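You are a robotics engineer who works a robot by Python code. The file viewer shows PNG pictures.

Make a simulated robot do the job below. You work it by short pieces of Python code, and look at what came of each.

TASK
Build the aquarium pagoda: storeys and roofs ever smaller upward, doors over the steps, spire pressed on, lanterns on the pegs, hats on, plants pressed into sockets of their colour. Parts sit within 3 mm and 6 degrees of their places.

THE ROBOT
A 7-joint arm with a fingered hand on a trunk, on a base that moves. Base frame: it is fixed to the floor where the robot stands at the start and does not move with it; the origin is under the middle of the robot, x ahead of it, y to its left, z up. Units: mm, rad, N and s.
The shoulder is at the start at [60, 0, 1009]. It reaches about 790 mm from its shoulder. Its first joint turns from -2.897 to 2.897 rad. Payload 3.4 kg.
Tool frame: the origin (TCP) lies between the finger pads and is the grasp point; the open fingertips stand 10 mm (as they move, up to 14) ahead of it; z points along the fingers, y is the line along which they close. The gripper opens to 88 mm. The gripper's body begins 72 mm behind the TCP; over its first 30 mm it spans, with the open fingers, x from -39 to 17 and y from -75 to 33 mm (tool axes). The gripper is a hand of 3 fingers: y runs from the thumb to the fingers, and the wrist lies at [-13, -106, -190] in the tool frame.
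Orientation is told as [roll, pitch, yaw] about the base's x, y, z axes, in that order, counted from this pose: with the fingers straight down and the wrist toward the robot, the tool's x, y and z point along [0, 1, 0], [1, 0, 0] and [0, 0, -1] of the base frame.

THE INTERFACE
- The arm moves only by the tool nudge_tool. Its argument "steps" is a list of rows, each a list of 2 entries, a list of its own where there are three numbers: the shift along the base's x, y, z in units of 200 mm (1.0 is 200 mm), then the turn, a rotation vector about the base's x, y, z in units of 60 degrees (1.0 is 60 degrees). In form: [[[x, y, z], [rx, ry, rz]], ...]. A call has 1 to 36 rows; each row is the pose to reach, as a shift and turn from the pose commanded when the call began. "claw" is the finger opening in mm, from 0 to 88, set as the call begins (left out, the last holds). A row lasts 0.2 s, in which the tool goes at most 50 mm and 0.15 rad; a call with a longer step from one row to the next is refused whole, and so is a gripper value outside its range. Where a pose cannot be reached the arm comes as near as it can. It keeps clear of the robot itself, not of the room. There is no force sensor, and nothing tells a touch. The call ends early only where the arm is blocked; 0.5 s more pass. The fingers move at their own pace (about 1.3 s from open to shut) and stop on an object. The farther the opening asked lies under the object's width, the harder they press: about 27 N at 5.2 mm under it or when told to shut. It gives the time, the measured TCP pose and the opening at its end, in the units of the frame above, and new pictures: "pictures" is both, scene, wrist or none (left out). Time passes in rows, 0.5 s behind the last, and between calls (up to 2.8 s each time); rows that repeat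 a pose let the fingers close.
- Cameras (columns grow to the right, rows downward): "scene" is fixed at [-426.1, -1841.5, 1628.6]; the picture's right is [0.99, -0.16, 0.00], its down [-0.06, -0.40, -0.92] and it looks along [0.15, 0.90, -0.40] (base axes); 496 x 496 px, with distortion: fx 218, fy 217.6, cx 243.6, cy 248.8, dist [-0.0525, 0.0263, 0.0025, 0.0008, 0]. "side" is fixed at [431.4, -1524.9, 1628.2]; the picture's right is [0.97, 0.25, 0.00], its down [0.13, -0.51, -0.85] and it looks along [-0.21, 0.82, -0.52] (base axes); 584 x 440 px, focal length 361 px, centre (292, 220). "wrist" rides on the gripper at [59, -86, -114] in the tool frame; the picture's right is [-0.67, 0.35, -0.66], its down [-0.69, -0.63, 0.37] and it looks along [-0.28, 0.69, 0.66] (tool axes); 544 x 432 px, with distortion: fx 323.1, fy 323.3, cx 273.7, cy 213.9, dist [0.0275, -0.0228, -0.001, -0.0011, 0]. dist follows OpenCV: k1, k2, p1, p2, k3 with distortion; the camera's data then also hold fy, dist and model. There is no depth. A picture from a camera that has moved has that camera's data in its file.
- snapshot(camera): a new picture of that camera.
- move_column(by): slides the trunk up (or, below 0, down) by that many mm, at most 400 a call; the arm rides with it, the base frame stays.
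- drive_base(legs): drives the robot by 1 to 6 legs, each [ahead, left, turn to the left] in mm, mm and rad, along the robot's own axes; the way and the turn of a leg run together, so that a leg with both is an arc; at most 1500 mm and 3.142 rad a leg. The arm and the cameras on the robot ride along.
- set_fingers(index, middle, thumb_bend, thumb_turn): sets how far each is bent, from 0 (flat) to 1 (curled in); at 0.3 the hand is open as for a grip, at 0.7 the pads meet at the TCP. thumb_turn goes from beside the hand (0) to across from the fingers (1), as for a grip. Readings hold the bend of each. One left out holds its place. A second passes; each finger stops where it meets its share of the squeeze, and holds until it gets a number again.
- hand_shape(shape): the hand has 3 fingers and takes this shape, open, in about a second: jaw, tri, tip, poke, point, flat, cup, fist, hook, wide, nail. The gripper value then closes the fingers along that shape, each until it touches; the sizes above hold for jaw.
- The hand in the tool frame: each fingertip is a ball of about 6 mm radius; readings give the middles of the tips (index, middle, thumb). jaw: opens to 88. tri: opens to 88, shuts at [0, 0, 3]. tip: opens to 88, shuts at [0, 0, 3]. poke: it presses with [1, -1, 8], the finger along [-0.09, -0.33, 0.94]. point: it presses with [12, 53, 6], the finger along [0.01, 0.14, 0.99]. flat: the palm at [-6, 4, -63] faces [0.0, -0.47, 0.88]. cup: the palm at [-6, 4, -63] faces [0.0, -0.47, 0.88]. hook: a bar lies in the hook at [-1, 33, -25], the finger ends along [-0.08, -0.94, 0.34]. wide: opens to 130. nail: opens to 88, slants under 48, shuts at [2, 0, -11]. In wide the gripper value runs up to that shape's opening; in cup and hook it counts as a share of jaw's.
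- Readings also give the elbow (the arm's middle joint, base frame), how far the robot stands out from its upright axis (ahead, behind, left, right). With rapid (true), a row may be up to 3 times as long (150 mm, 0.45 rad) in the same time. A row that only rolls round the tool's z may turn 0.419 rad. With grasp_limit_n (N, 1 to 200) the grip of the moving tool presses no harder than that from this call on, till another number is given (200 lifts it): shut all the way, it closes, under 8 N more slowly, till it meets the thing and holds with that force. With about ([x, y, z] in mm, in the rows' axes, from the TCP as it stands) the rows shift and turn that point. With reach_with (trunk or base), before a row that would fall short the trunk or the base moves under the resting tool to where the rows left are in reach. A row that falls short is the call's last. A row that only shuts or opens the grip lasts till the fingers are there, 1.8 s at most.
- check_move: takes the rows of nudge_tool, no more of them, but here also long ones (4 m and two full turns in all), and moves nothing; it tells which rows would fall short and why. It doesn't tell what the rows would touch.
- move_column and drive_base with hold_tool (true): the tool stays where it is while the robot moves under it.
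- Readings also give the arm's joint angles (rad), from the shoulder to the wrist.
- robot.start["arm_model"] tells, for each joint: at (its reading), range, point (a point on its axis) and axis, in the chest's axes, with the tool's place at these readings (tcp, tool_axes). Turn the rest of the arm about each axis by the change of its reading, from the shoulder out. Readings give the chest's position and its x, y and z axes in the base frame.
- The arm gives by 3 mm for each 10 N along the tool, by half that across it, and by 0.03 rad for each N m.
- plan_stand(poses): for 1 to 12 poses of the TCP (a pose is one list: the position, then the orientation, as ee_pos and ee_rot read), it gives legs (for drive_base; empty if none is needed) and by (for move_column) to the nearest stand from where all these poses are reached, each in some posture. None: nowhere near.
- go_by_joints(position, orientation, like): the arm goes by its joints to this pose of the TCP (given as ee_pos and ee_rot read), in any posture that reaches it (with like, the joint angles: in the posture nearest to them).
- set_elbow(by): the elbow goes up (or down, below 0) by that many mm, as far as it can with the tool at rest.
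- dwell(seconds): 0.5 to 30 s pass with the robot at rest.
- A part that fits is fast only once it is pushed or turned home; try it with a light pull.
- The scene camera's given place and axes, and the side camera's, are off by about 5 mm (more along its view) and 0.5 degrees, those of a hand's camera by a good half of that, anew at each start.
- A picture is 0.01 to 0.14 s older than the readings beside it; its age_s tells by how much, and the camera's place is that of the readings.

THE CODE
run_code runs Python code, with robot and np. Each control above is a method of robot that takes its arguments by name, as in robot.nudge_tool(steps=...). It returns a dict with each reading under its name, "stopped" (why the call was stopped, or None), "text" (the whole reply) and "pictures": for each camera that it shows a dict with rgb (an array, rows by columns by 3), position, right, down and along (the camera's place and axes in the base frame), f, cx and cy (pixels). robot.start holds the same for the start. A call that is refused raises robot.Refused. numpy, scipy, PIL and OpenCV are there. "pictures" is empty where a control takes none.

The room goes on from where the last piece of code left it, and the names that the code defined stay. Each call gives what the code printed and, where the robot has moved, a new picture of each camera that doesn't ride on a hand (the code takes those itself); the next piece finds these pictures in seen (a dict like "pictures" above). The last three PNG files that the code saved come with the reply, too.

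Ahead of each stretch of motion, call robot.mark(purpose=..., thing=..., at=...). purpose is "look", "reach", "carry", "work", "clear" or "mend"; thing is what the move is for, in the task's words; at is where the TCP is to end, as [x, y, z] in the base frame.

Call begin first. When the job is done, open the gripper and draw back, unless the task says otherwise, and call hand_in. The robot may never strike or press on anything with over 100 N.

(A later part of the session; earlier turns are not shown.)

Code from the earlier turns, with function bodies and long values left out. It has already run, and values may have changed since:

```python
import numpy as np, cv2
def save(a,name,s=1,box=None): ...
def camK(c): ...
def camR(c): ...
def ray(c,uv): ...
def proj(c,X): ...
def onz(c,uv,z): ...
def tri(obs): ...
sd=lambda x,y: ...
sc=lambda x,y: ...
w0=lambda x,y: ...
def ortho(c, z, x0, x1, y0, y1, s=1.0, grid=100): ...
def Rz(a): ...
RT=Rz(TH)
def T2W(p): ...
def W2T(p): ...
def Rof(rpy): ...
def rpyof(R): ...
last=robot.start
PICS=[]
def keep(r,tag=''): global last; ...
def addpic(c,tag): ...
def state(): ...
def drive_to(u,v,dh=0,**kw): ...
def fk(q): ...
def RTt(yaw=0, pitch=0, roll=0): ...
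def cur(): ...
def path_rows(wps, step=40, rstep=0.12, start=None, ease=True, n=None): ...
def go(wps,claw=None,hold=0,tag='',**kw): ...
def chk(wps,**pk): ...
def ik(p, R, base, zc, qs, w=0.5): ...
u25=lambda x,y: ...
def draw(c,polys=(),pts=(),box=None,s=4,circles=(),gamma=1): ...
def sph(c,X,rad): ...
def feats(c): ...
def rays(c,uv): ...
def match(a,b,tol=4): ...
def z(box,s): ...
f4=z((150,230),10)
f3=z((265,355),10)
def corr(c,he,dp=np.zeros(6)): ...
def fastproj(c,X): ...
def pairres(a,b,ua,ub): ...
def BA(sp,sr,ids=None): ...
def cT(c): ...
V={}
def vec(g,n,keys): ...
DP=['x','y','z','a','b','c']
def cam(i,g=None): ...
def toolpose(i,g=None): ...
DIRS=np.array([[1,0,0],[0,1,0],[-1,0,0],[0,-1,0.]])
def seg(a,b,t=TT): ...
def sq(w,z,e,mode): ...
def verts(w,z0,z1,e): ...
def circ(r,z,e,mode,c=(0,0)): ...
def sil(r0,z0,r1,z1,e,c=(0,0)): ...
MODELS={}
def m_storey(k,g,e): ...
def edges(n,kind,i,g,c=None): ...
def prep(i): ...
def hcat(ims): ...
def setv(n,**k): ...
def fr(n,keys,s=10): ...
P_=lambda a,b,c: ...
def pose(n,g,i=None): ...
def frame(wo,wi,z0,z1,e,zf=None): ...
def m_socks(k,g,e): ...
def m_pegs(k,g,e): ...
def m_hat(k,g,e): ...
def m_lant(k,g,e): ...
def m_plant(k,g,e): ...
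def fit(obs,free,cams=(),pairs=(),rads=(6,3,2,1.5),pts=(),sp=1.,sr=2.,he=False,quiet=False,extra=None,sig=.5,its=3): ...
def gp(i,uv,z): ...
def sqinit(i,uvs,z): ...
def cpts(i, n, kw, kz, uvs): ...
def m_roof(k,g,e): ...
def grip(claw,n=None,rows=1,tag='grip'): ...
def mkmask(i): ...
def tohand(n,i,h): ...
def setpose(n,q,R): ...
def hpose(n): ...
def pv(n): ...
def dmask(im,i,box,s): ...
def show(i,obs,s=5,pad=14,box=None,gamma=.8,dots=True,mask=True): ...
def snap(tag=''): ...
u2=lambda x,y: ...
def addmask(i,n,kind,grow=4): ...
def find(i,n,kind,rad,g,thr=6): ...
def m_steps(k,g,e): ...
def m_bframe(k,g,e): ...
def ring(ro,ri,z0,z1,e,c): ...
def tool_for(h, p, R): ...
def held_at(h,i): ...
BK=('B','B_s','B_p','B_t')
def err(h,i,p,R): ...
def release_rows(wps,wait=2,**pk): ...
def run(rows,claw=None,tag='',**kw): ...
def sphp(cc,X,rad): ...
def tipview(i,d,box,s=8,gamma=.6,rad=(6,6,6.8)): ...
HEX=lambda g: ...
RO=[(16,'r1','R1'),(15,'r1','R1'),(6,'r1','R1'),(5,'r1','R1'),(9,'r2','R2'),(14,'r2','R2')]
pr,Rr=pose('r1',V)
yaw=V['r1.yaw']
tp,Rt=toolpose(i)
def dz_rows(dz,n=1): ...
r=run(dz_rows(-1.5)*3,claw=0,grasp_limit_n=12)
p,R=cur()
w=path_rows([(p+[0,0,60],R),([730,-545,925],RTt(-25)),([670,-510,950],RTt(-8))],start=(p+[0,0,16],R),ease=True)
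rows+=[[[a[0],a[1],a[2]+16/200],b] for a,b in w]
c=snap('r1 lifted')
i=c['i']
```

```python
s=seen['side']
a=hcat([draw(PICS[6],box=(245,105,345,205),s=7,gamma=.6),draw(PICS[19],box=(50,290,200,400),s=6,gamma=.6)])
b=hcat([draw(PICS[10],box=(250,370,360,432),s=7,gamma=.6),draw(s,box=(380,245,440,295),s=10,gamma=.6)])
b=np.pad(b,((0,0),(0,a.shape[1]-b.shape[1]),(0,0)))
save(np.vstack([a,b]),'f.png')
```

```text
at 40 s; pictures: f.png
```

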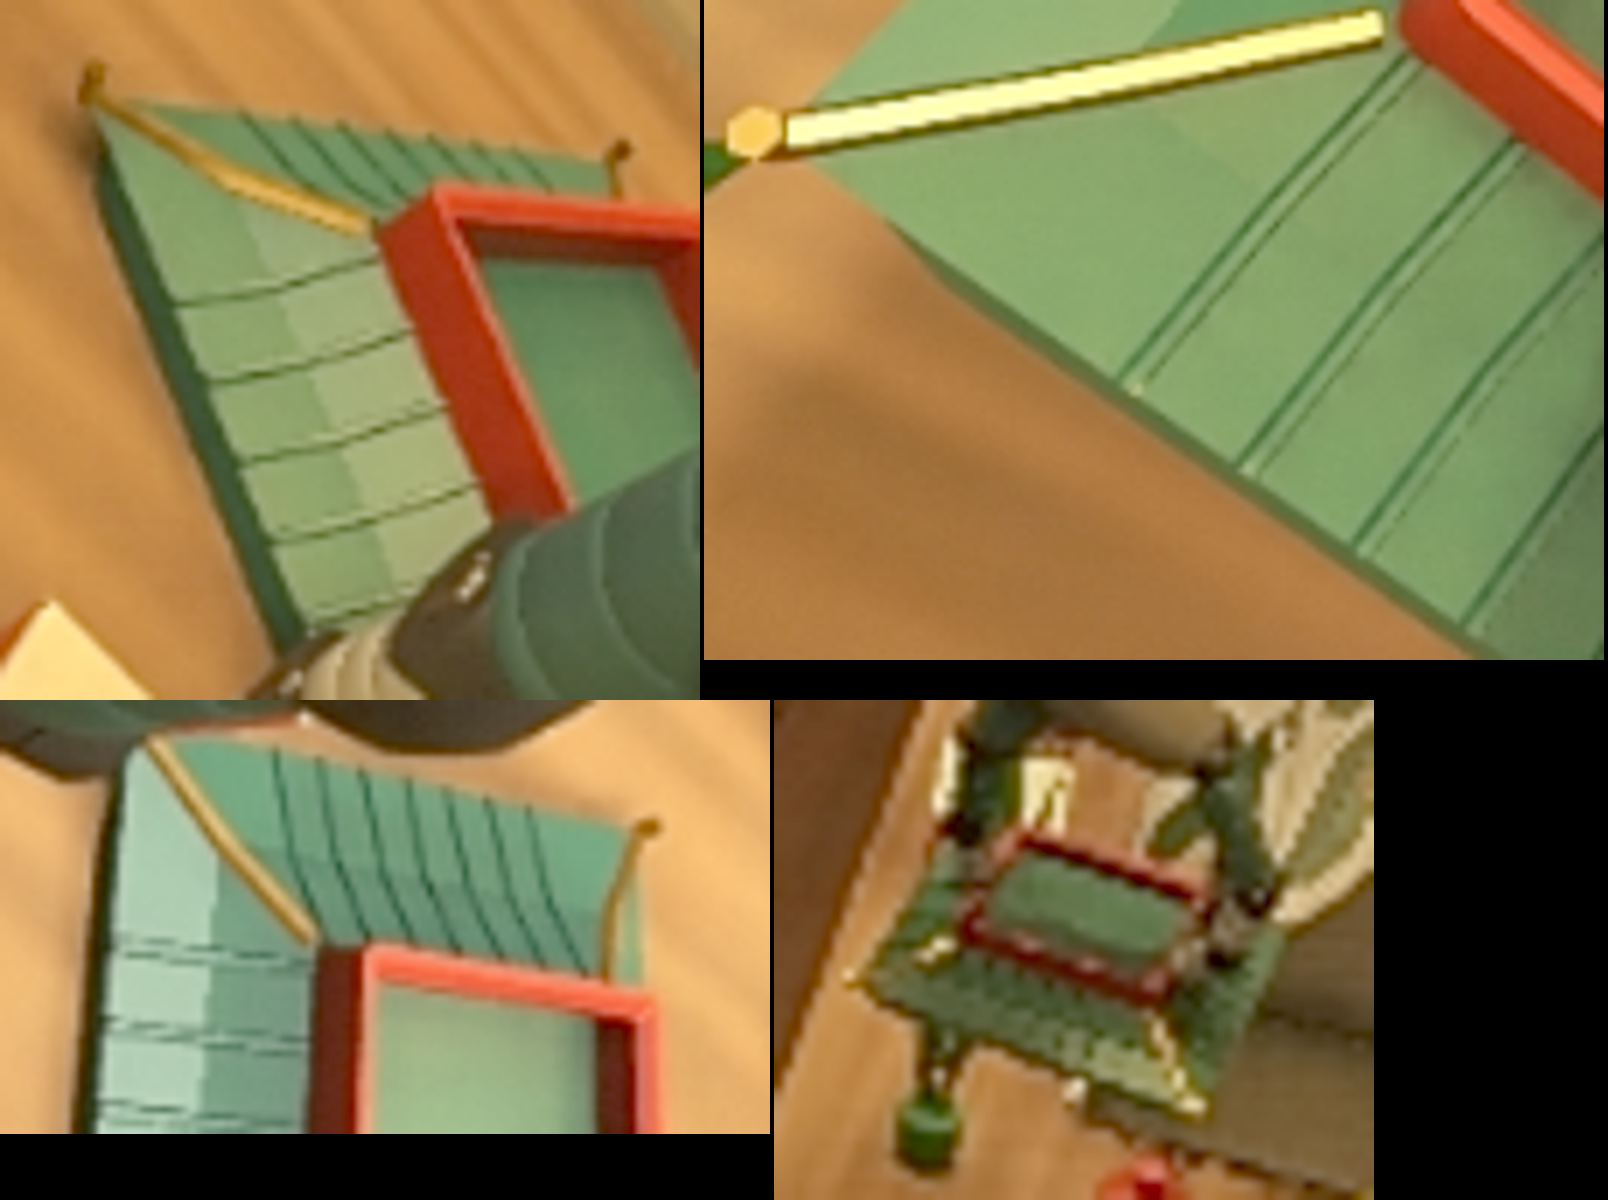

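```python
def m_roof(k,g,e):
    W=g[k+'.W'];t=g['R.t'];zt=g['R.zt'];zb=g['R.zb'];wo=g[k+'.wo'];wi=wo-2*g['R.th']
    Eb=sq(W-g['R.dW'],0,e,'front')
    for j in range(4):
        P,T,v=Eb[j];d=e-P.mean(0);v=v&((d@DIRS[j])/d[2]>.22);v[[0,-1]]=False;Eb[j]=(P,T,v)
    Et=sq(W,t,e,'all')
    for j in range(4):   # far eaves may hide behind the rim
        P,T,v=Et[j];s=((zt-t)/(e[2]-t));Q=P+(e-P)*s;hid=(np.abs(Q[:,:2]).max(1)<wo/2+1.5);Et[j]=(P,T,v&~hid)
    return Et+Eb+sq(wo,zt,e,'back')+sq(wo-g['R.ro'],zt,e,'front')+sq(wo,zb,e,'front')+sq(wi,g['R.zi'],e,'front')+sq(wi,g['R.zf'],e,'back')
for k in range(1,6): MODELS['R%d'%k]=m_roof
setv('R',dW=0,ro=0.5,zi=23.5)
for k in('t','zt','zb','zf','zi'): V['R.'+k]-=1
RO=[(17,'r1','R1'),(16,'r1','R1'),(15,'r1','R1'),(6,'r1','R1'),(5,'r1','R1'),(4,'r1','R1'),(9,'r2','R2'),(14,'r2','R2'),(2,'r2','R2'),(14,'r3','R3'),(9,'s5','S5'),(14,'s5','S5'),(5,'s1','S1'),(6,'s1','S1'),(4,'s1','S1'),(2,'s5','S5')]
fit(RO,{**fr('R','t zt zb zf th dW ro zi',1.),**fr('R1','W wo',1),**fr('R2','W wo',1),**fr('R3','W wo',1),**fr('r1','x y yaw',.5),**fr('r2','x y yaw',.5)},cams=[14,15,16,17],rads=(1.5,1.2,1,1))
for i in(18,19):
    fit([(i,'H2','R1')],fr('H2','x y z rx ry yaw'),rads=(3,1.5,1.2,1))
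drive_to(225,330);state()
go([([700,335,935],RTt(-4))])
c=snap('r1 approach');i=c['i']
fit([(i,'H2','R1')],fr('H2','x y z rx ry yaw'),rads=(3,1.5,1.2,1));addmask(i,'H2','R1',8)
addmask(i,'p1','S1',3)
fit([(i,'b',k) for k in BK]+[(i,'p1','S1t')],{},cams=[i],rads=(6,3,1.5,1.2))
save(show(i,[('H2','R1'),('p1','S1t')]+[('b',k) for k in BK],3,box=(0,0,400,432)),'f.png')
```

```text
R.t=4.89(0.1) R.zt=24.83(0.1) R.zb=16.52(0.1) R.zf=16.00(0.2) R.th=3.02(0.1) R.dW=0.18(0.2) R.ro=0.07(0.1) R.zi=23.93(0.2) R1.W=101.94(0.1) R1.wo=59.67(0.1) R2.W=95.73(0.1) R2.wo=53.64(0.1) R3.W=89.80(0.2) R3.wo=47.59(0.1) r1.x=781.20(0.1) r1.y=-558.95(0.1) r1.yaw=-38.27(0.1) r2.x=681.59(0.1) r2.y=164.65(0.0) r2.yaw=18.57(0.1)
17:r1:70/0.10 16:r1:131/0.12 15:r1:142/0.07 6:r1:75/0.36 5:r1:90/0.14 4:r1:127/0.17 9:r2:121/0.09 14:r2:120/0.15 2:r2:130/0.12 14:r3:169/0.12 9:s5:67/0.17 14:s5:38/0.24 5:s1:67/0.13 6:s1:49/0.19 4:s1:81/0.16 2:s5:78/0.12
H2.x=-0.99(0.1) H2.y=0.30(0.1) H2.z=-24.12(0.1) H2.rx=-0.17(0.1) H2.ry=-0.11(0.1) H2.yaw=-0.15(0.1)
18:H2:99/0.08
H2.x=-0.68(0.2) H2.y=0.33(0.1) H2.z=-23.97(0.2) H2.rx=-0.88(0.1) H2.ry=-0.60(0.2) H2.yaw=-0.54(0.1)
19:H2:71/0.13
t 43.5 tcpT [661.9 157.1 951.3] rpyT(deg) [ 0.  -0.2 -7.3] gap 53.6 baseT [219.1 339.3] 0.6 q [-1.211, -0.812, -1.429, 2.063, -1.047, 0.712, 0.351] elbowT [ 245.6  152.3 1190.9] chest z 1008.0
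t 45.2 tcpT [701.5 335.3 933.6] rpyT(deg) [-0.2  0.2 -4.2] gap 53.3 baseT [219.1 339.1] 0.6 q [-1.674, -0.438, -1.532, 2.138, -1.051, 0.562, 0.871] elbowT [ 324.5  234.4 1246.3] chest z 1007.7
["joints allow a turn about the tool's z of: [2.443, -2.793]"]
pic 20
H2.x=-2.19(0.1) H2.y=0.51(0.1) H2.z=-21.87(0.2) H2.rx=-1.18(0.2) H2.ry=1.33(0.2) H2.yaw=-0.79(0.1)
20:H2:83/0.11

20:b:11/0.74 20:b:44/0.33 20:b:54/0.27 20:b:22/0.10 20:p1:37/0.10
box (0, 0, 400, 432) s 3
at 45 s; pictures: scene, side, f.png
```

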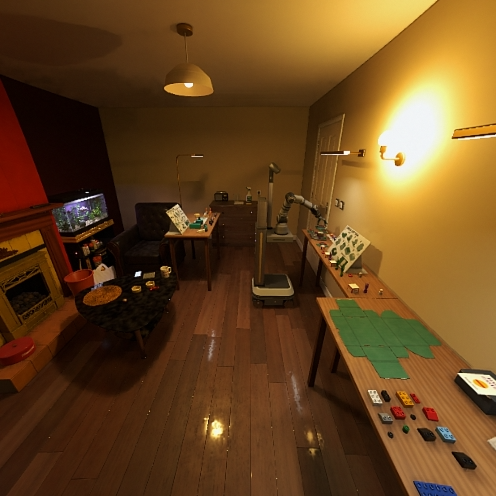

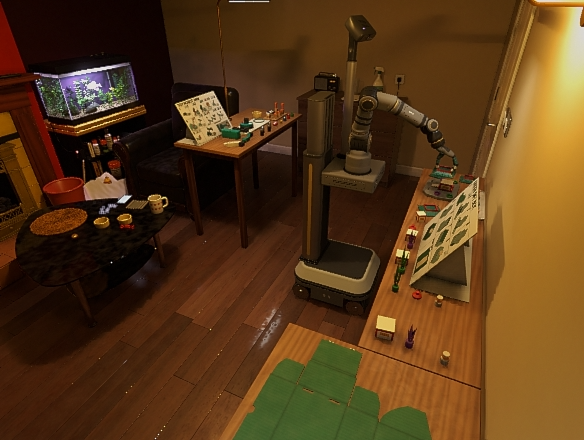

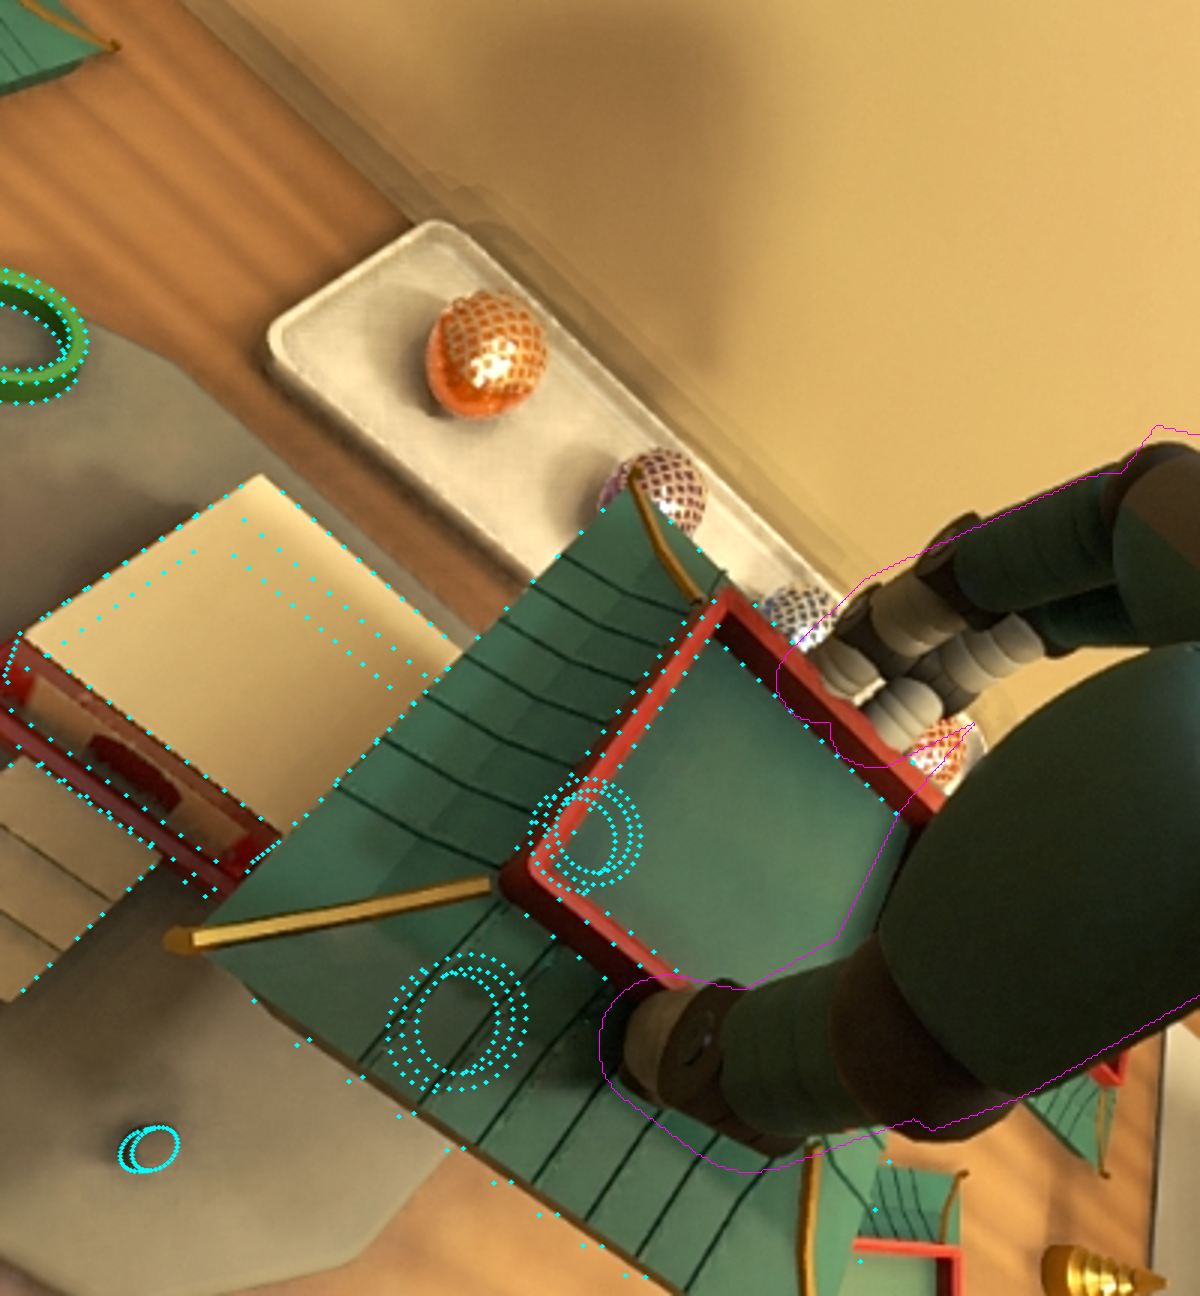

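```python
src4=r'''
def score(obs):
    s=0
    for i,n,kind in obs:
        oi,oq,nn=find(i,n,kind,1.2,V)
        if len(oi):
            r=np.sum((fastproj(cam(i),edges(n,kind,i,V)[0][oi])-oq)*nn,1);s+=np.exp(-.5*(r/.35)**2).sum()
    return s
def mfit(obs,free,cams=(),n=8,amp=1.,rads=(2,1.2,1),wide=(6,3,1.5,1),quiet=False,**kw):
    ks=list(free)+['c%d.%s'%(i,k) for i in cams for k in DP]
    for k in ks: V.setdefault(k,0.)
    x0={k:V[k] for k in ks};best=None;rs=np.random.RandomState(0)
    def tr(x,rd):
        V.update(x0);fr_={k:s for k,s in free.items()}
        V.update(x);fit(obs,fr_,cams=cams,rads=rd,quiet=True,**kw);return score(obs),{k:V[k] for k in ks}
    res=[tr(x0,(1.2,1,1)),tr(x0,wide)];b=max(res,key=lambda r:r[0])
    for j in range(n):
        x={k:b[1][k]+amp*rs.randn()*(.7 if k.split('.')[1] in('rx','ry','yaw') else 1. if k.split('.')[1] in 'xyzabc' else 0) for k in ks}
        res.append(tr(x,rads));b=max(res,key=lambda r:r[0])
    V.update(b[1])
    if not quiet: print('scores',np.round([r[0] for r in res]).astype(int),' '.join('%s=%.2f'%(k,V[k]) for k in ks))
H6='x y z rx ry yaw'
'''
open('vis4.py','w').write(src4);exec(src4)
setv('H2',x=-.68,y=.33,z=-23.97,rx=-.88,ry=-.6,yaw=-.54)
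mfit([(20,'H2','R1')],fr('H2',H6))
mfit([(20,'b',k) for k in BK]+[(20,'p1','S1t')],{},cams=[20],n=3)
save(show(20,[('H2','R1')],4),'f.png')
```

```text
scores [59 69 50 82 63 80 22 36 38 16] H2.x=-0.37 H2.y=0.20 H2.z=-24.03 H2.rx=-0.77 H2.ry=0.22 H2.yaw=-0.42
scores [115 115  45 115 116] c20.x=0.69 c20.y=0.73 c20.z=1.07 c20.a=-0.03 c20.b=-0.71 c20.c=1.37
box (70, 155, 336, 432) s 4
at 45 s; pictures: f.png
```

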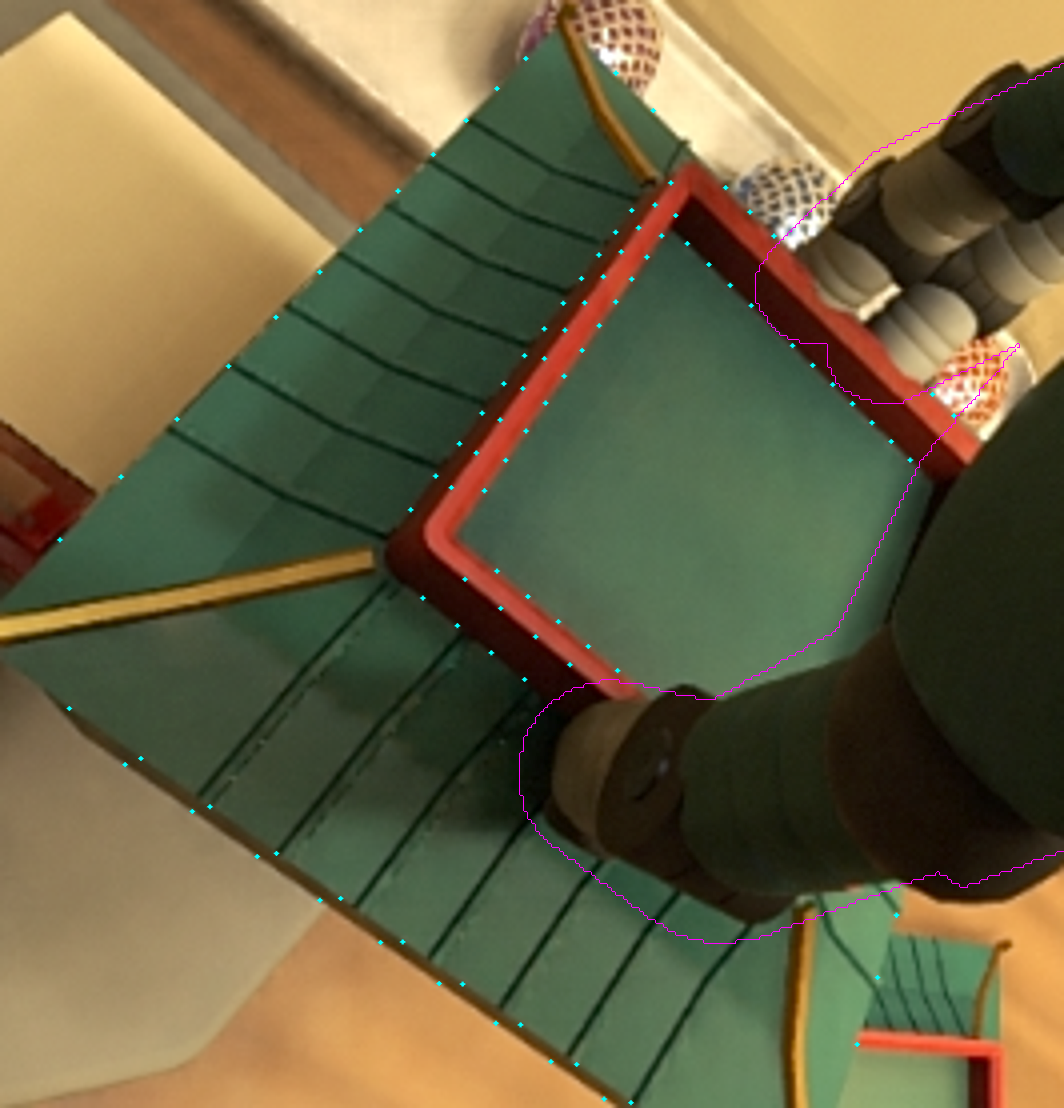

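```python
pb,Rb=pose('b',V)
top1=np.array([(V['p1.x']+pb[0])/2,(V['p1.y']+pb[1])/2,pb[2]+V['S1.h']])
tg,Rg=tool_for('H2',top1+[0,0,10],Rb)
go([(tg+[-4,-12,22],Rg),(tg,Rg)],start=toolpose(20),step=30)
def look(h,kind,scene,tag='',amp=.7):
    c=snap(tag);i=c['i']
    if h:
        mfit([(i,h,kind)],fr(h,H6),amp=amp);addmask(i,h,kind,8)
    mfit([(i,n,k) for n,k in scene],{},cams=[i],n=4)
    return i
BS=[('b',k) for k in BK]
i=look('H2','R1',BS,'r1 hover');err('H2',i,top1,Rb)
save(show(i,[('H2','R1')]+BS,3,box=(0,0,400,432)),'f.png')
```

```text
t 47.4 tcpT [726.3 407.9 871.4] rpyT(deg) [ 0.9 -0.2 -3.8] gap 53.2 baseT [219.1 339.1] 0.6 q [-2.353, -0.482, -2.058, 2.084, -1.403, 0.518, 1.363] elbowT [ 397.8  265.7 1233.4] chest z 1007.7
["joints allow a turn about the tool's z of: [1.92, -2.967]"]
pic 21
scores [83 83 57 83 65 82 47 83 35 30] H2.x=-0.39 H2.y=0.14 H2.z=-24.00 H2.rx=-0.81 H2.ry=0.22 H2.yaw=-0.40
scores [114 114  23 114 114  70] c21.x=-0.32 c21.y=-0.43 c21.z=-0.46 c21.a=0.85 c21.b=-0.70 c21.c=-0.55
held - target [-1.1 -1.3 12. ] rot [-0.1 -0.   0.1] cam corr [-0.3 -0.4 -0.5  0.9 -0.7 -0.5]
box (0, 0, 400, 432) s 3
at 47 s; pictures: scene, side, f.png
```

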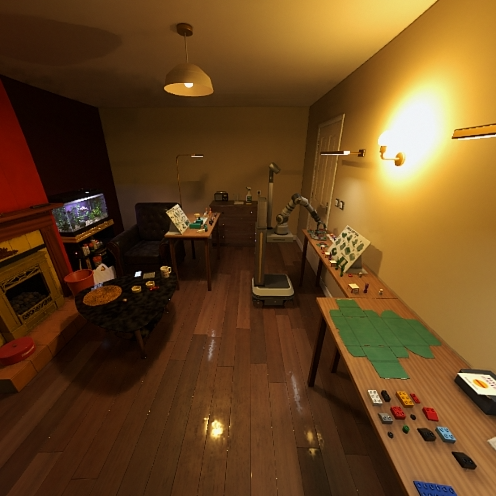

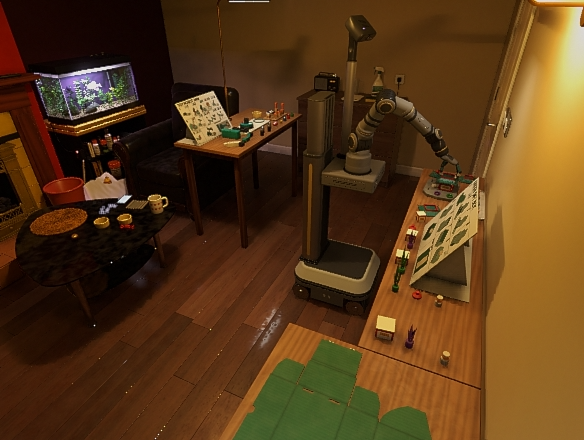

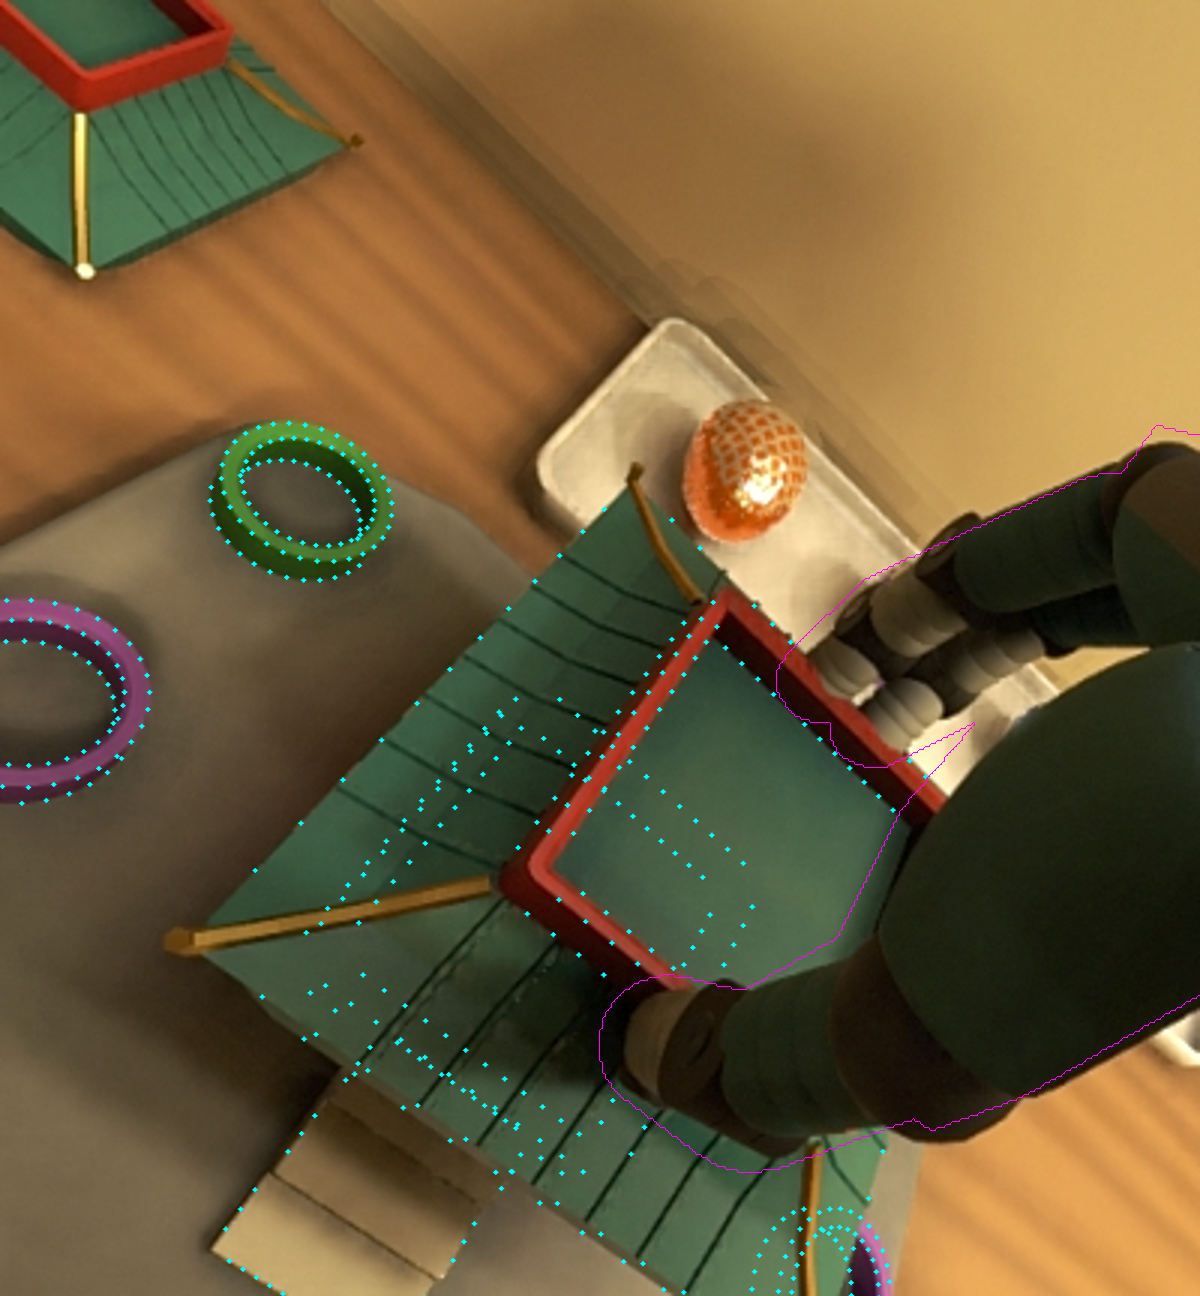

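```python
tg,Rg=tool_for('H2',top1+[0,0,-2],Rb)
go([(tg+[0,0,6],Rg),(tg,Rg)],start=toolpose(i),n=3)
i=look('H2','R1',BS,'r1 down');err('H2',i,top1,Rb);print(last['fingertips'])
```

```text
t 48.3 tcpT [727.  412.  856.3] rpyT(deg) [ 1.2 -0.2 -3.8] gap 53.2 baseT [219.1 339.1] 0.6 q [-2.396, -0.517, -2.107, 2.087, -1.492, 0.51, 1.447] elbowT [ 404.4  262.4 1227.8] chest z 1007.7
["joints allow a turn about the tool's z of: [1.92, -2.967]"]
pic 22
scores [79 79 54 79 61 79 17 44 40 20] H2.x=-0.34 H2.y=-0.61 H2.z=-24.21 H2.rx=-2.49 H2.ry=0.31 H2.yaw=-0.34
scores [118 117  24 118 117  36] c22.x=0.51 c22.y=0.17 c22.z=-0.03 c22.a=-0.68 c22.b=-1.36 c22.c=1.12
held - target [-0.2  0.1 -2.7] rot [-1.3  0.2  0.2] cam corr [ 0.5  0.2 -0.  -0.7 -1.4  1.1]
[[4.3, 34.1, 3.7], [-8.8, 34.5, 2.7], [-0.3, -33.5, 2.7]]
at 48 s; pictures: scene, side
```

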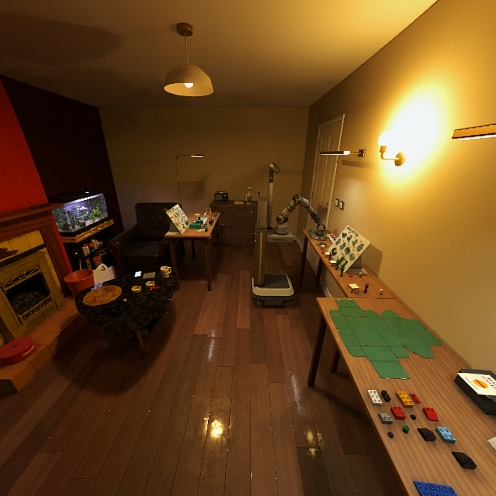

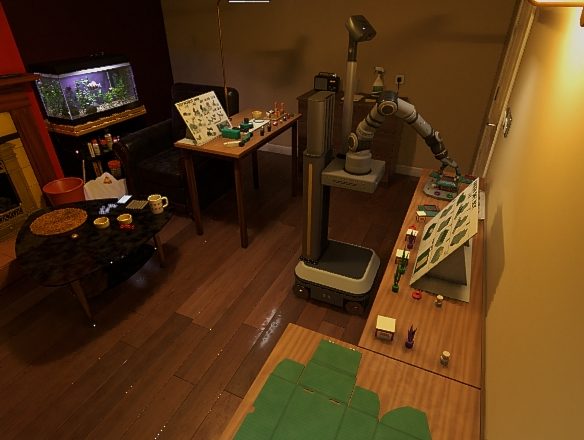

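```python
def shift(d,rv=(0,0,0),n=1,hold=0,**kw):
    rows=[[(RT@np.array(d,float)*(k+1)/n/200).tolist(),(RT@np.array(rv,float)*(k+1)/n/60).tolist()] for k in range(n)]
    return run(rows+[rows[-1]]*hold,**kw)
shift([0,-.8,-3],n=1)
i=look('H2','R1',BS,'r1 down2');err('H2',i,top1,Rb);print(last['fingertips'])
save(show(i,[('H2','R1')],3,box=(0,100,400,432)),'f.png')
```

```text
t 48.8 tcpT [726.3 409.5 854. ] rpyT(deg) [ 1.2 -0.2 -3.8] gap 53.2 baseT [219.1 339.1] 0.6 q [-2.4, -0.52, -2.114, 2.091, -1.511, 0.506, 1.461] elbowT [ 404.4  262.4 1227.8] chest z 1007.8
pic 23
scores [82 82 58 83 60 83 52 83 37 27] H2.x=-0.36 H2.y=0.15 H2.z=-23.87 H2.rx=-0.79 H2.ry=0.26 H2.yaw=-0.37
scores [ 25 121  25 121 121  51] c23.x=-1.50 c23.y=-1.11 c23.z=-0.76 c23.a=-0.04 c23.b=-0.51 c23.c=0.38
held - target [-0.2  0.2 -4.5] rot [ 0.3 -0.1  0.2] cam corr [-1.5 -1.1 -0.8 -0.  -0.5  0.4]
[[4.3, 34.1, 3.7], [-8.8, 34.5, 2.7], [-0.3, -33.5, 2.7]]
box (0, 100, 400, 432) s 3
at 49 s; pictures: scene, side, f.png
```

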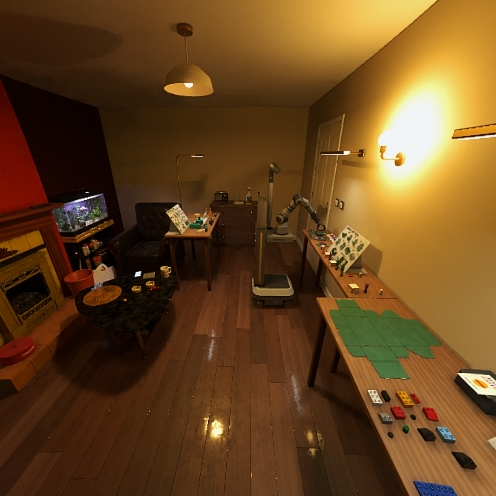

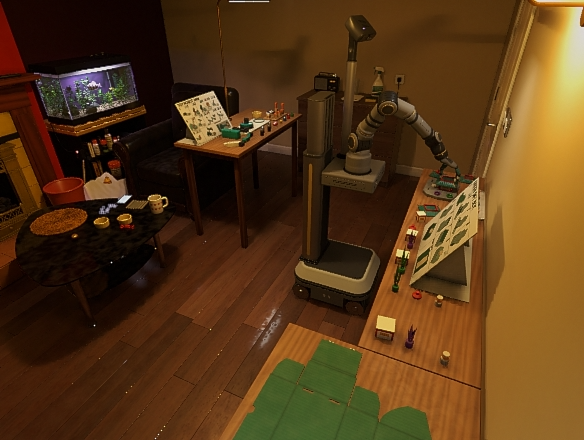

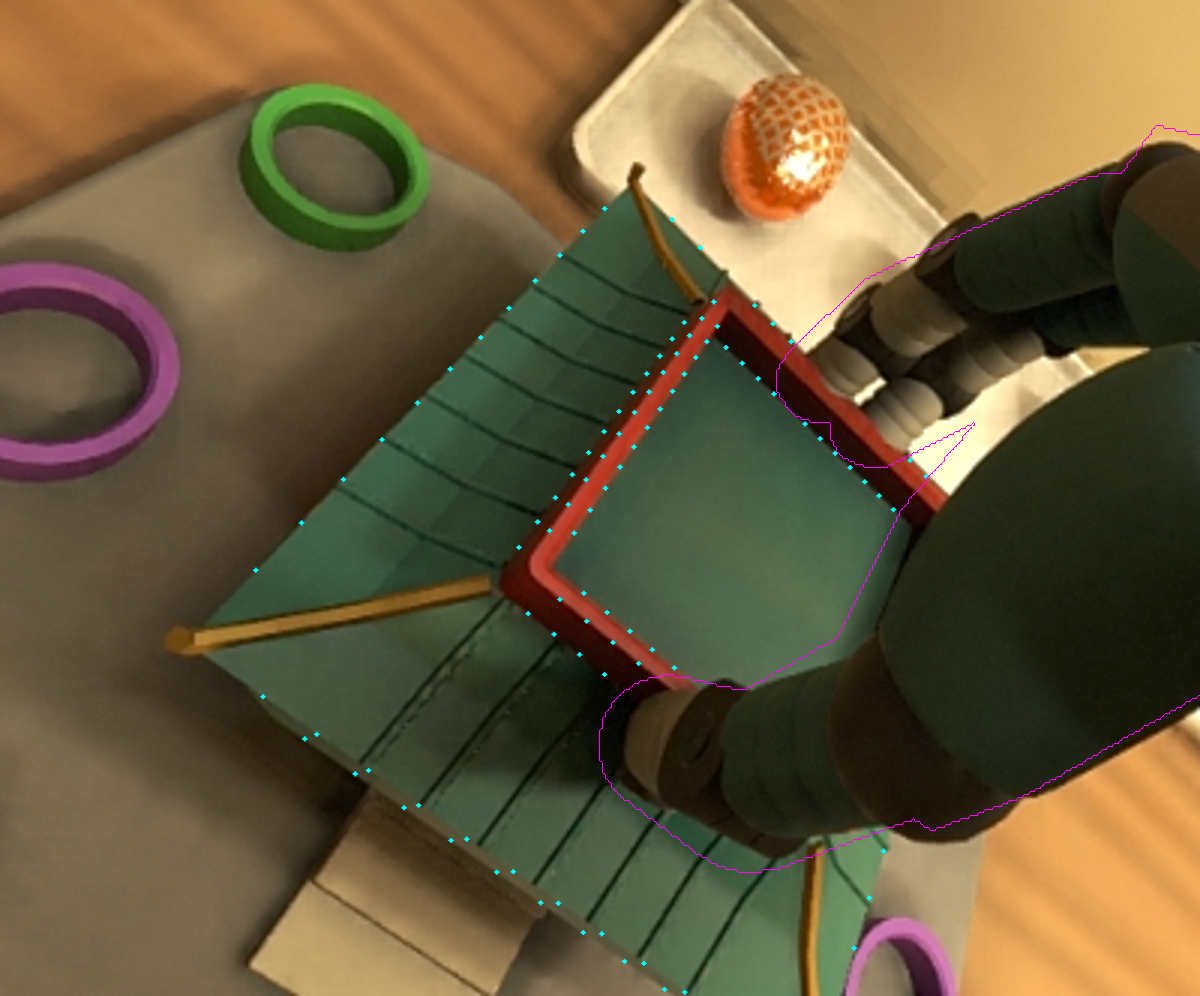

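```python
for j in(21,22,23): print(toolpose(j)[0])
p,R=cur()
robot.mark(purpose='clear',thing='largest roof',at=T2W([715,385,915]).tolist())
run(release_rows([(p+[0,0,30],R),([715,385,915],RTt(-10))]),claw=72)
c=snap('r1 placed');i=c['i']
setv('q1',x=top1[0],y=top1[1],z=top1[2]-5,yaw=V['b.yaw'],rx=0,ry=0);addmask(i,'q1','R1',8)
mfit([(i,n,k) for n,k in BS+[('r4','R4')]],{},cams=[i],n=4)
mfit([(i,'q1','R1')],fr('q1',H6,3),amp=.6);print(top1)
save(show(i,[('q1','R1')]+BS+[('r4','R4')],2,box=(0,0,544,432)),'f.png')
```

```text
[727.3 408.1 872.2]
[728.2 410.1 857.8]
[728.1 409.5 855.7]
t 51.1 tcpT [713.9 385.9 913.8] rpyT(deg) [-0.2 -0.1 -9.7] gap 72.4 baseT [219.1 339.1] 0.6 q [-2.131, -0.339, -1.862, 2.096, -1.141, 0.574, 1.211] elbowT [ 359.3  272.4 1248.6] chest z 1007.7
pic 24
scores [183 183 180 183 183 163] c24.x=0.17 c24.y=-0.15 c24.z=0.55 c24.a=0.32 c24.b=-0.47 c24.c=0.70
scores [113 112  56 112 113 112  56 112 113  56] q1.x=727.95 q1.y=410.13 q1.z=831.85 q1.rx=-0.08 q1.ry=-0.07 q1.yaw=-4.20
[728.1 409.9 836.3]
box (0, 0, 544, 432) s 2
at 51 s; pictures: scene, side, f.png
```

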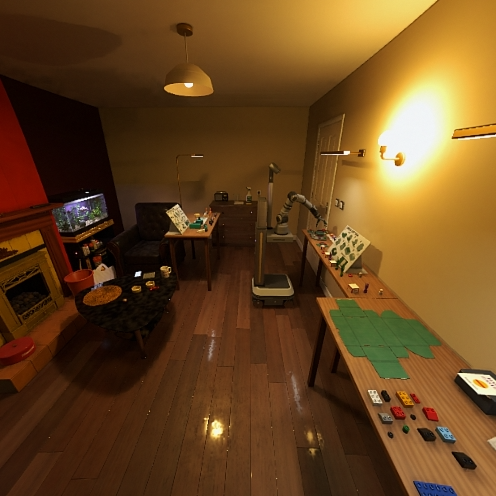

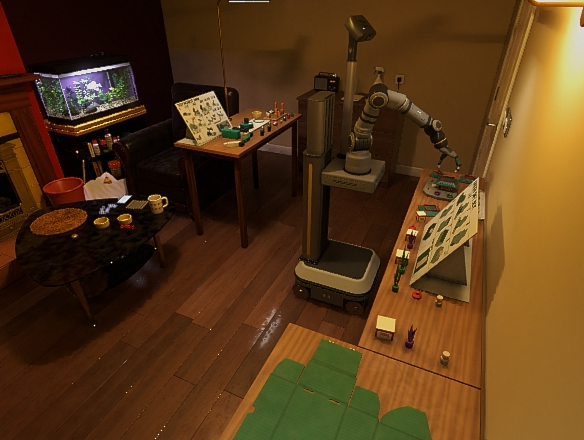

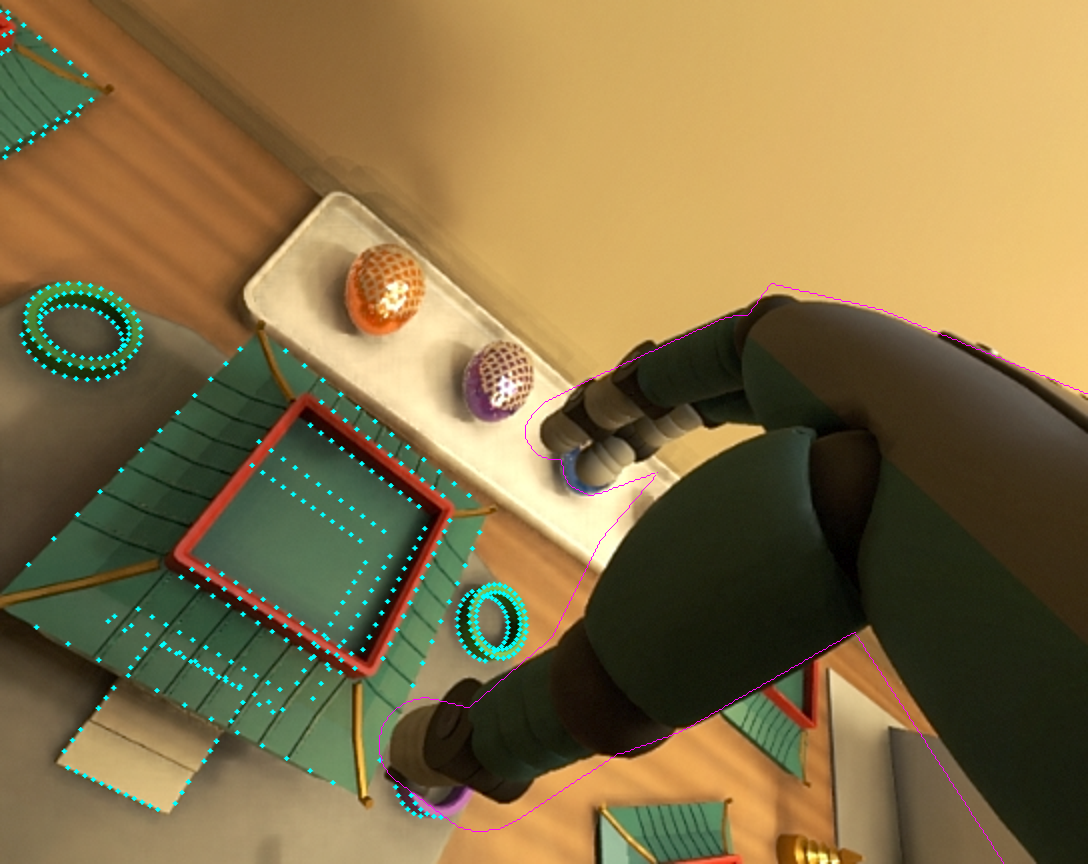

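```python
for n,obs in {'s2 top(+u+v)':[(3,f3(960,700)),(4,f4(1239,420))],'s2 bot(+u+v)':[(3,f3(750,692)),(4,f4(1048,495))]}.items():
    print(n,tri([(cam(i),uv) for i,uv in obs]))
zt=V['T.z']+36
print(gp(5,u25(897,935),zt),gp(4,f4(1239,420),zt),gp(4,f4(1540,408),zt),gp(6,u2(765,686),zt),gp(6,u2(866,750),zt),gp(5,u25(665,1075),V['T.z']))
print('s4',[gp(3,u25(*p),zt) for p in[(53,371),(141,452),(41,513)]])
fw=z((340,290),6)
print('s4',[gp(0,fw(*p),zt) for p in[(399,489),(468,583),(446,673),(379,583)]])
def tr2(obs): X,e=tri([(cam(i),uv) for i,uv in obs]);return X,e
print('green2 top',tr2([(4,u25(272,730)),(5,u25(160,603)),(6,u2(127,366))]))
print('green2 tip',tr2([(4,u25(413,606)),(5,u25(393,319))]),tr2([(4,u25(453,682)),(5,u25(386,453))]))
print('purple2 top',tr2([(3,u25(940,1012)),(4,u25(722,604))]),'tip',tr2([(3,u25(1036,1027)),(4,u25(821,575))]))
print('green1 top',gp(3,u25(503,818),V['T.z']+20),'purple1',gp(3,u25(192,562),V['T.z']+20))
print('lant1 top',tr2([(4,u25(360,368)),(5,u25(531,281)),(6,u2(496,100))]),'lant2',tr2([(3,u25(984,881)),(4,u25(740,445))]))
print('hat2',tr2([(4,u25(295,533)),(15,u2(62,538))]))
```

```text
s2 top(+u+v) (array([ 662.5, -606.3,  819.7]), [0.1, 0.1])
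s2 bot(+u+v) (array([ 663.7, -610.5,  779.6]), [0.2, 0.2])
[ 668.7 -658.8  818.1] [ 663.1 -607.7  818.1] [ 669.4 -659.2  818.1] [ 662.3 -607.5  818.1] [ 669.9 -659.8  818.1] [ 612.6 -615.4  782.1]
s4 [array([657.2, -90.1, 818.1]), array([ 654.7, -129.4,  818.1]), array([ 614.6, -127.6,  818.1])]
s4 [array([654.8, -86.1, 818.1]), array([ 653.9, -131.6,  818.1]), array([ 615.9, -126.7,  818.1]), array([616.6, -84.4, 818.1])]
green2 top (array([ 637.2, -441.9,  795.9]), [0.7, 0.7, 0.7])
green2 tip (array([ 647.4, -443.2,  895.9]), [0.1, 0.1]) (array([ 628.2, -454. ,  897.3]), [0.1, 0.1])
purple2 top (array([ 710. , -648.6,  808.3]), [0.1, 0.1]) tip (array([ 710.8, -666.5,  860.7]), [0.3, 0.3])
green1 top [ 637.8 -336.6  802.1] purple1 [ 641.  -169.3  802.1]
lant1 top (array([ 774.4, -453.2,  816. ]), [0.1, 0.1, 0.1]) lant2 (array([ 818.9, -684.1,  805.9]), [0.0, 0.0])
hat2 (array([ 705.3, -440. ,  802.4]), [0.2, 0.2])
at 51 s; pictures: none, as the robot has not moved
```

```python
setv('s2',x=640.2,y=-636.6,yaw=7.3);setv('S2',w=52,h=36)
setv('s4',x=635.5,y=-108,yaw=-3);setv('S4',w=40,h=36)
fit([(i,'s2','S2') for i in(3,4,5,6,15)],{**fr('s2','x y yaw',3),**fr('S2','w h',1)},rads=(4,2,1.5,1))
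fit([(i,'s4','S4') for i in(0,2,3)],{**fr('s4','x y yaw',3),**fr('S4','w',1)},rads=(4,2,1.5,1))
ps,Rs=pose('s2',V)
robot.mark(purpose='reach',thing='second storey',at=T2W(ps+[0,0,25]).tolist())
go([([645,90,945],RTt(-62))],claw=72)
drive_to(230,-340);state()
c=snap('s2 far')
go([(ps+[0,12,115],RTt(-76)),(ps+[0,0,70],RTt(V['s2.yaw']-90))])
i=look(None,None,[('s2','S2')],'s2 hover')
tp,Rt=toolpose(i);print(tp-ps,np.degrees(rpyof(Rt)))
save(show(i,[('s2','S2')],2,box=(0,0,544,432)),'f.png')
```

```text
s2.x=640.80(0.1) s2.y=-636.73(0.1) s2.yaw=6.91(0.2) S2.w=51.69(0.2) S2.h=35.98(0.1)
3:s2:10/0.16 4:s2:37/0.20 5:s2:23/0.35 6:s2:34/0.29 15:s2:10/0.08
s4.x=636.05(0.1) s4.y=-108.39(0.1) s4.yaw=-3.53(0.4) S4.w=40.37(0.1)
0:s4:83/0.25 2:s4:20/0.19 3:s4:40/0.19
t 54.1 tcpT [646.1  90.1 946.2] rpyT(deg) [  0.2   0.1 -62.2] gap 72.4 baseT [219.1 339.1] 0.6 q [-1.555, -0.257, -1.944, 1.995, -0.991, 0.733, 1.293] elbowT [ 307.3  257.9 1257.3] chest z 1007.7
["joints allow a turn about the tool's z of: [1.92, -2.967]"]
t 57.7 tcpT [ 647.8 -597.2  946.2] rpyT(deg) [  0.3   0.2 -63.3] gap 72.4 baseT [ 225.1 -341.5] -0.9 q [-1.559, -0.258, -1.946, 1.993, -0.993, 0.735, 1.297] elbowT [ 314.  -420.5 1258.8] chest z 1008.2
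pic 25
t 59.9 tcpT [ 643.  -634.5  851.3] rpyT(deg) [ -0.1   0.2 -83.1] gap 72.4 baseT [ 221.5 -339.3] -0.7 q [-1.864, -0.607, -2.234, 1.925, -1.415, 0.948, 1.871] elbowT [ 357.2 -491.5 1210.9] chest z 1007.8
["joints allow a turn about the tool's z of: [1.92, -3.316]"]
pic 26
scores [57 57 42 42 57 57] c26.x=-0.26 c26.y=-0.25 c26.z=-0.24 c26.a=1.47 c26.b=-0.65 c26.c=0.62
[ 0.1  2.  70.2] [ -0.2   0.2 -82.9]
box (0, 0, 544, 432) s 2
at 60 s; pictures: scene, side, f.png
```

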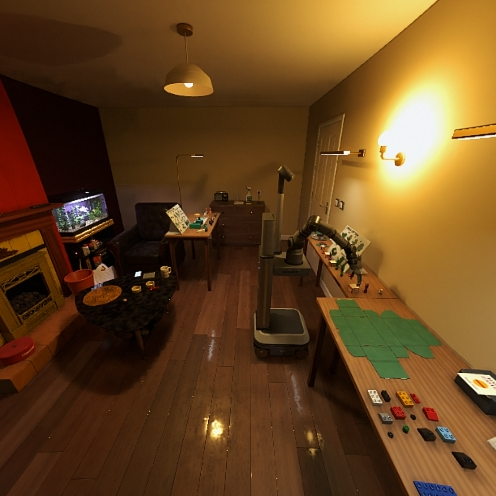

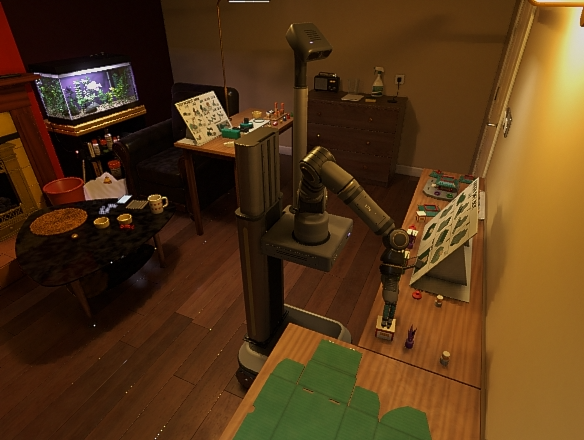

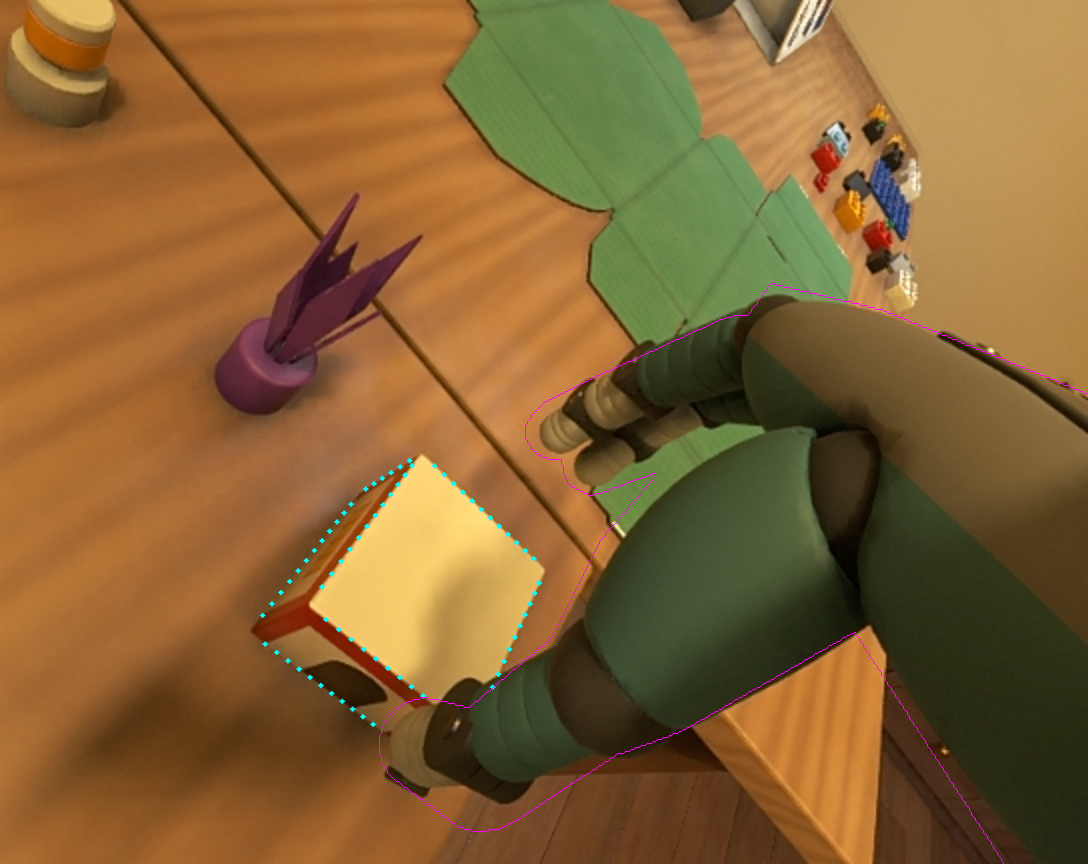

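```python
def pick(n,kind,h,i,yaw,zg,force=15,lift=None):
    p,R=pose(n,V);Rg=RTt(yaw)
    go([(p+[0,0,zg+22],Rg),(p+[0,0,zg],Rg)],start=toolpose(i),step=25)
    r=grip(0,force)
    c=snap(n+' held');j=c['i']
    a=(V[n+'.yaw']-yaw+45)%90-45
    setv(h,x=0,y=0,z=-zg,rx=0,ry=0,yaw=a)
    mfit([(j,h,kind)],fr(h,H6),amp=.8)
    return j
i=pick('s2','S2','H3',i,V['s2.yaw']-90,26)
save(show(i,[('H3','S2')],3),'f.png')
robot.mark(purpose='carry',thing='second storey',at=T2W([728,410,874]).tolist())
p,R=cur()
go([(p+[0,0,45],R),(p+[5,35,120],RTt(-55)),([655,-520,958],RTt(-6))])
c=snap('s2 lifted');mfit([(c['i'],'H3','S2')],fr('H3',H6),amp=.8)
```

```text
t 61.0 tcpT [ 639.3 -638.1  808.6] rpyT(deg) [  0.2  -0.3 -83.5] gap 72.4 baseT [ 221.5 -339.4] -0.7 q [-1.855, -0.756, -2.231, 1.939, -1.611, 0.984, 2.016] elbowT [ 363.4 -518.1 1182.9] chest z 1006.8
["joints allow a turn about the tool's z of: [1.92, -0.873]"]
t 62.6 tcpT [ 639.4 -638.2  808.7] rpyT(deg) [  0.2  -0.3 -83.5] gap 50.9 baseT [ 221.5 -339.4] -0.7 q [-1.855, -0.754, -2.232, 1.939, -1.609, 0.984, 2.014] elbowT [ 363.4 -518.1 1182.9] chest z 1006.9
[[5.6, 30.2, 3.6], [-9.2, 31.9, 4.0], [0.2, -32.7, 1.9]] [0.48, 0.47, 0.47, 0.99]
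pic 27
scores [17 26 23 25 26 24 19 19 19 23] H3.x=2.97 H3.y=-2.17 H3.z=-28.93 H3.rx=-4.55 H3.ry=-2.00 H3.yaw=0.88
box (153, 187, 338, 379) s 3
t 66.0 tcpT [ 656.1 -519.3  956.4] rpyT(deg) [ 0.1  0.  -5.7] gap 44.7 baseT [ 221.5 -339.3] -0.7 q [-1.183, -0.873, -1.363, 2.08, -1.054, 0.77, 0.314] elbowT [ 241.3 -532.4 1179.5] chest z 1006.9
["joints allow a turn about the tool's z of: [2.967, -2.269]"]
pic 28
scores [17 27 22 27 24 34 11 24 25 19] H3.x=3.77 H3.y=-4.22 H3.z=-38.25 H3.rx=-4.54 H3.ry=2.69 H3.yaw=-0.30
at 66 s; pictures: scene, side, f.png
```

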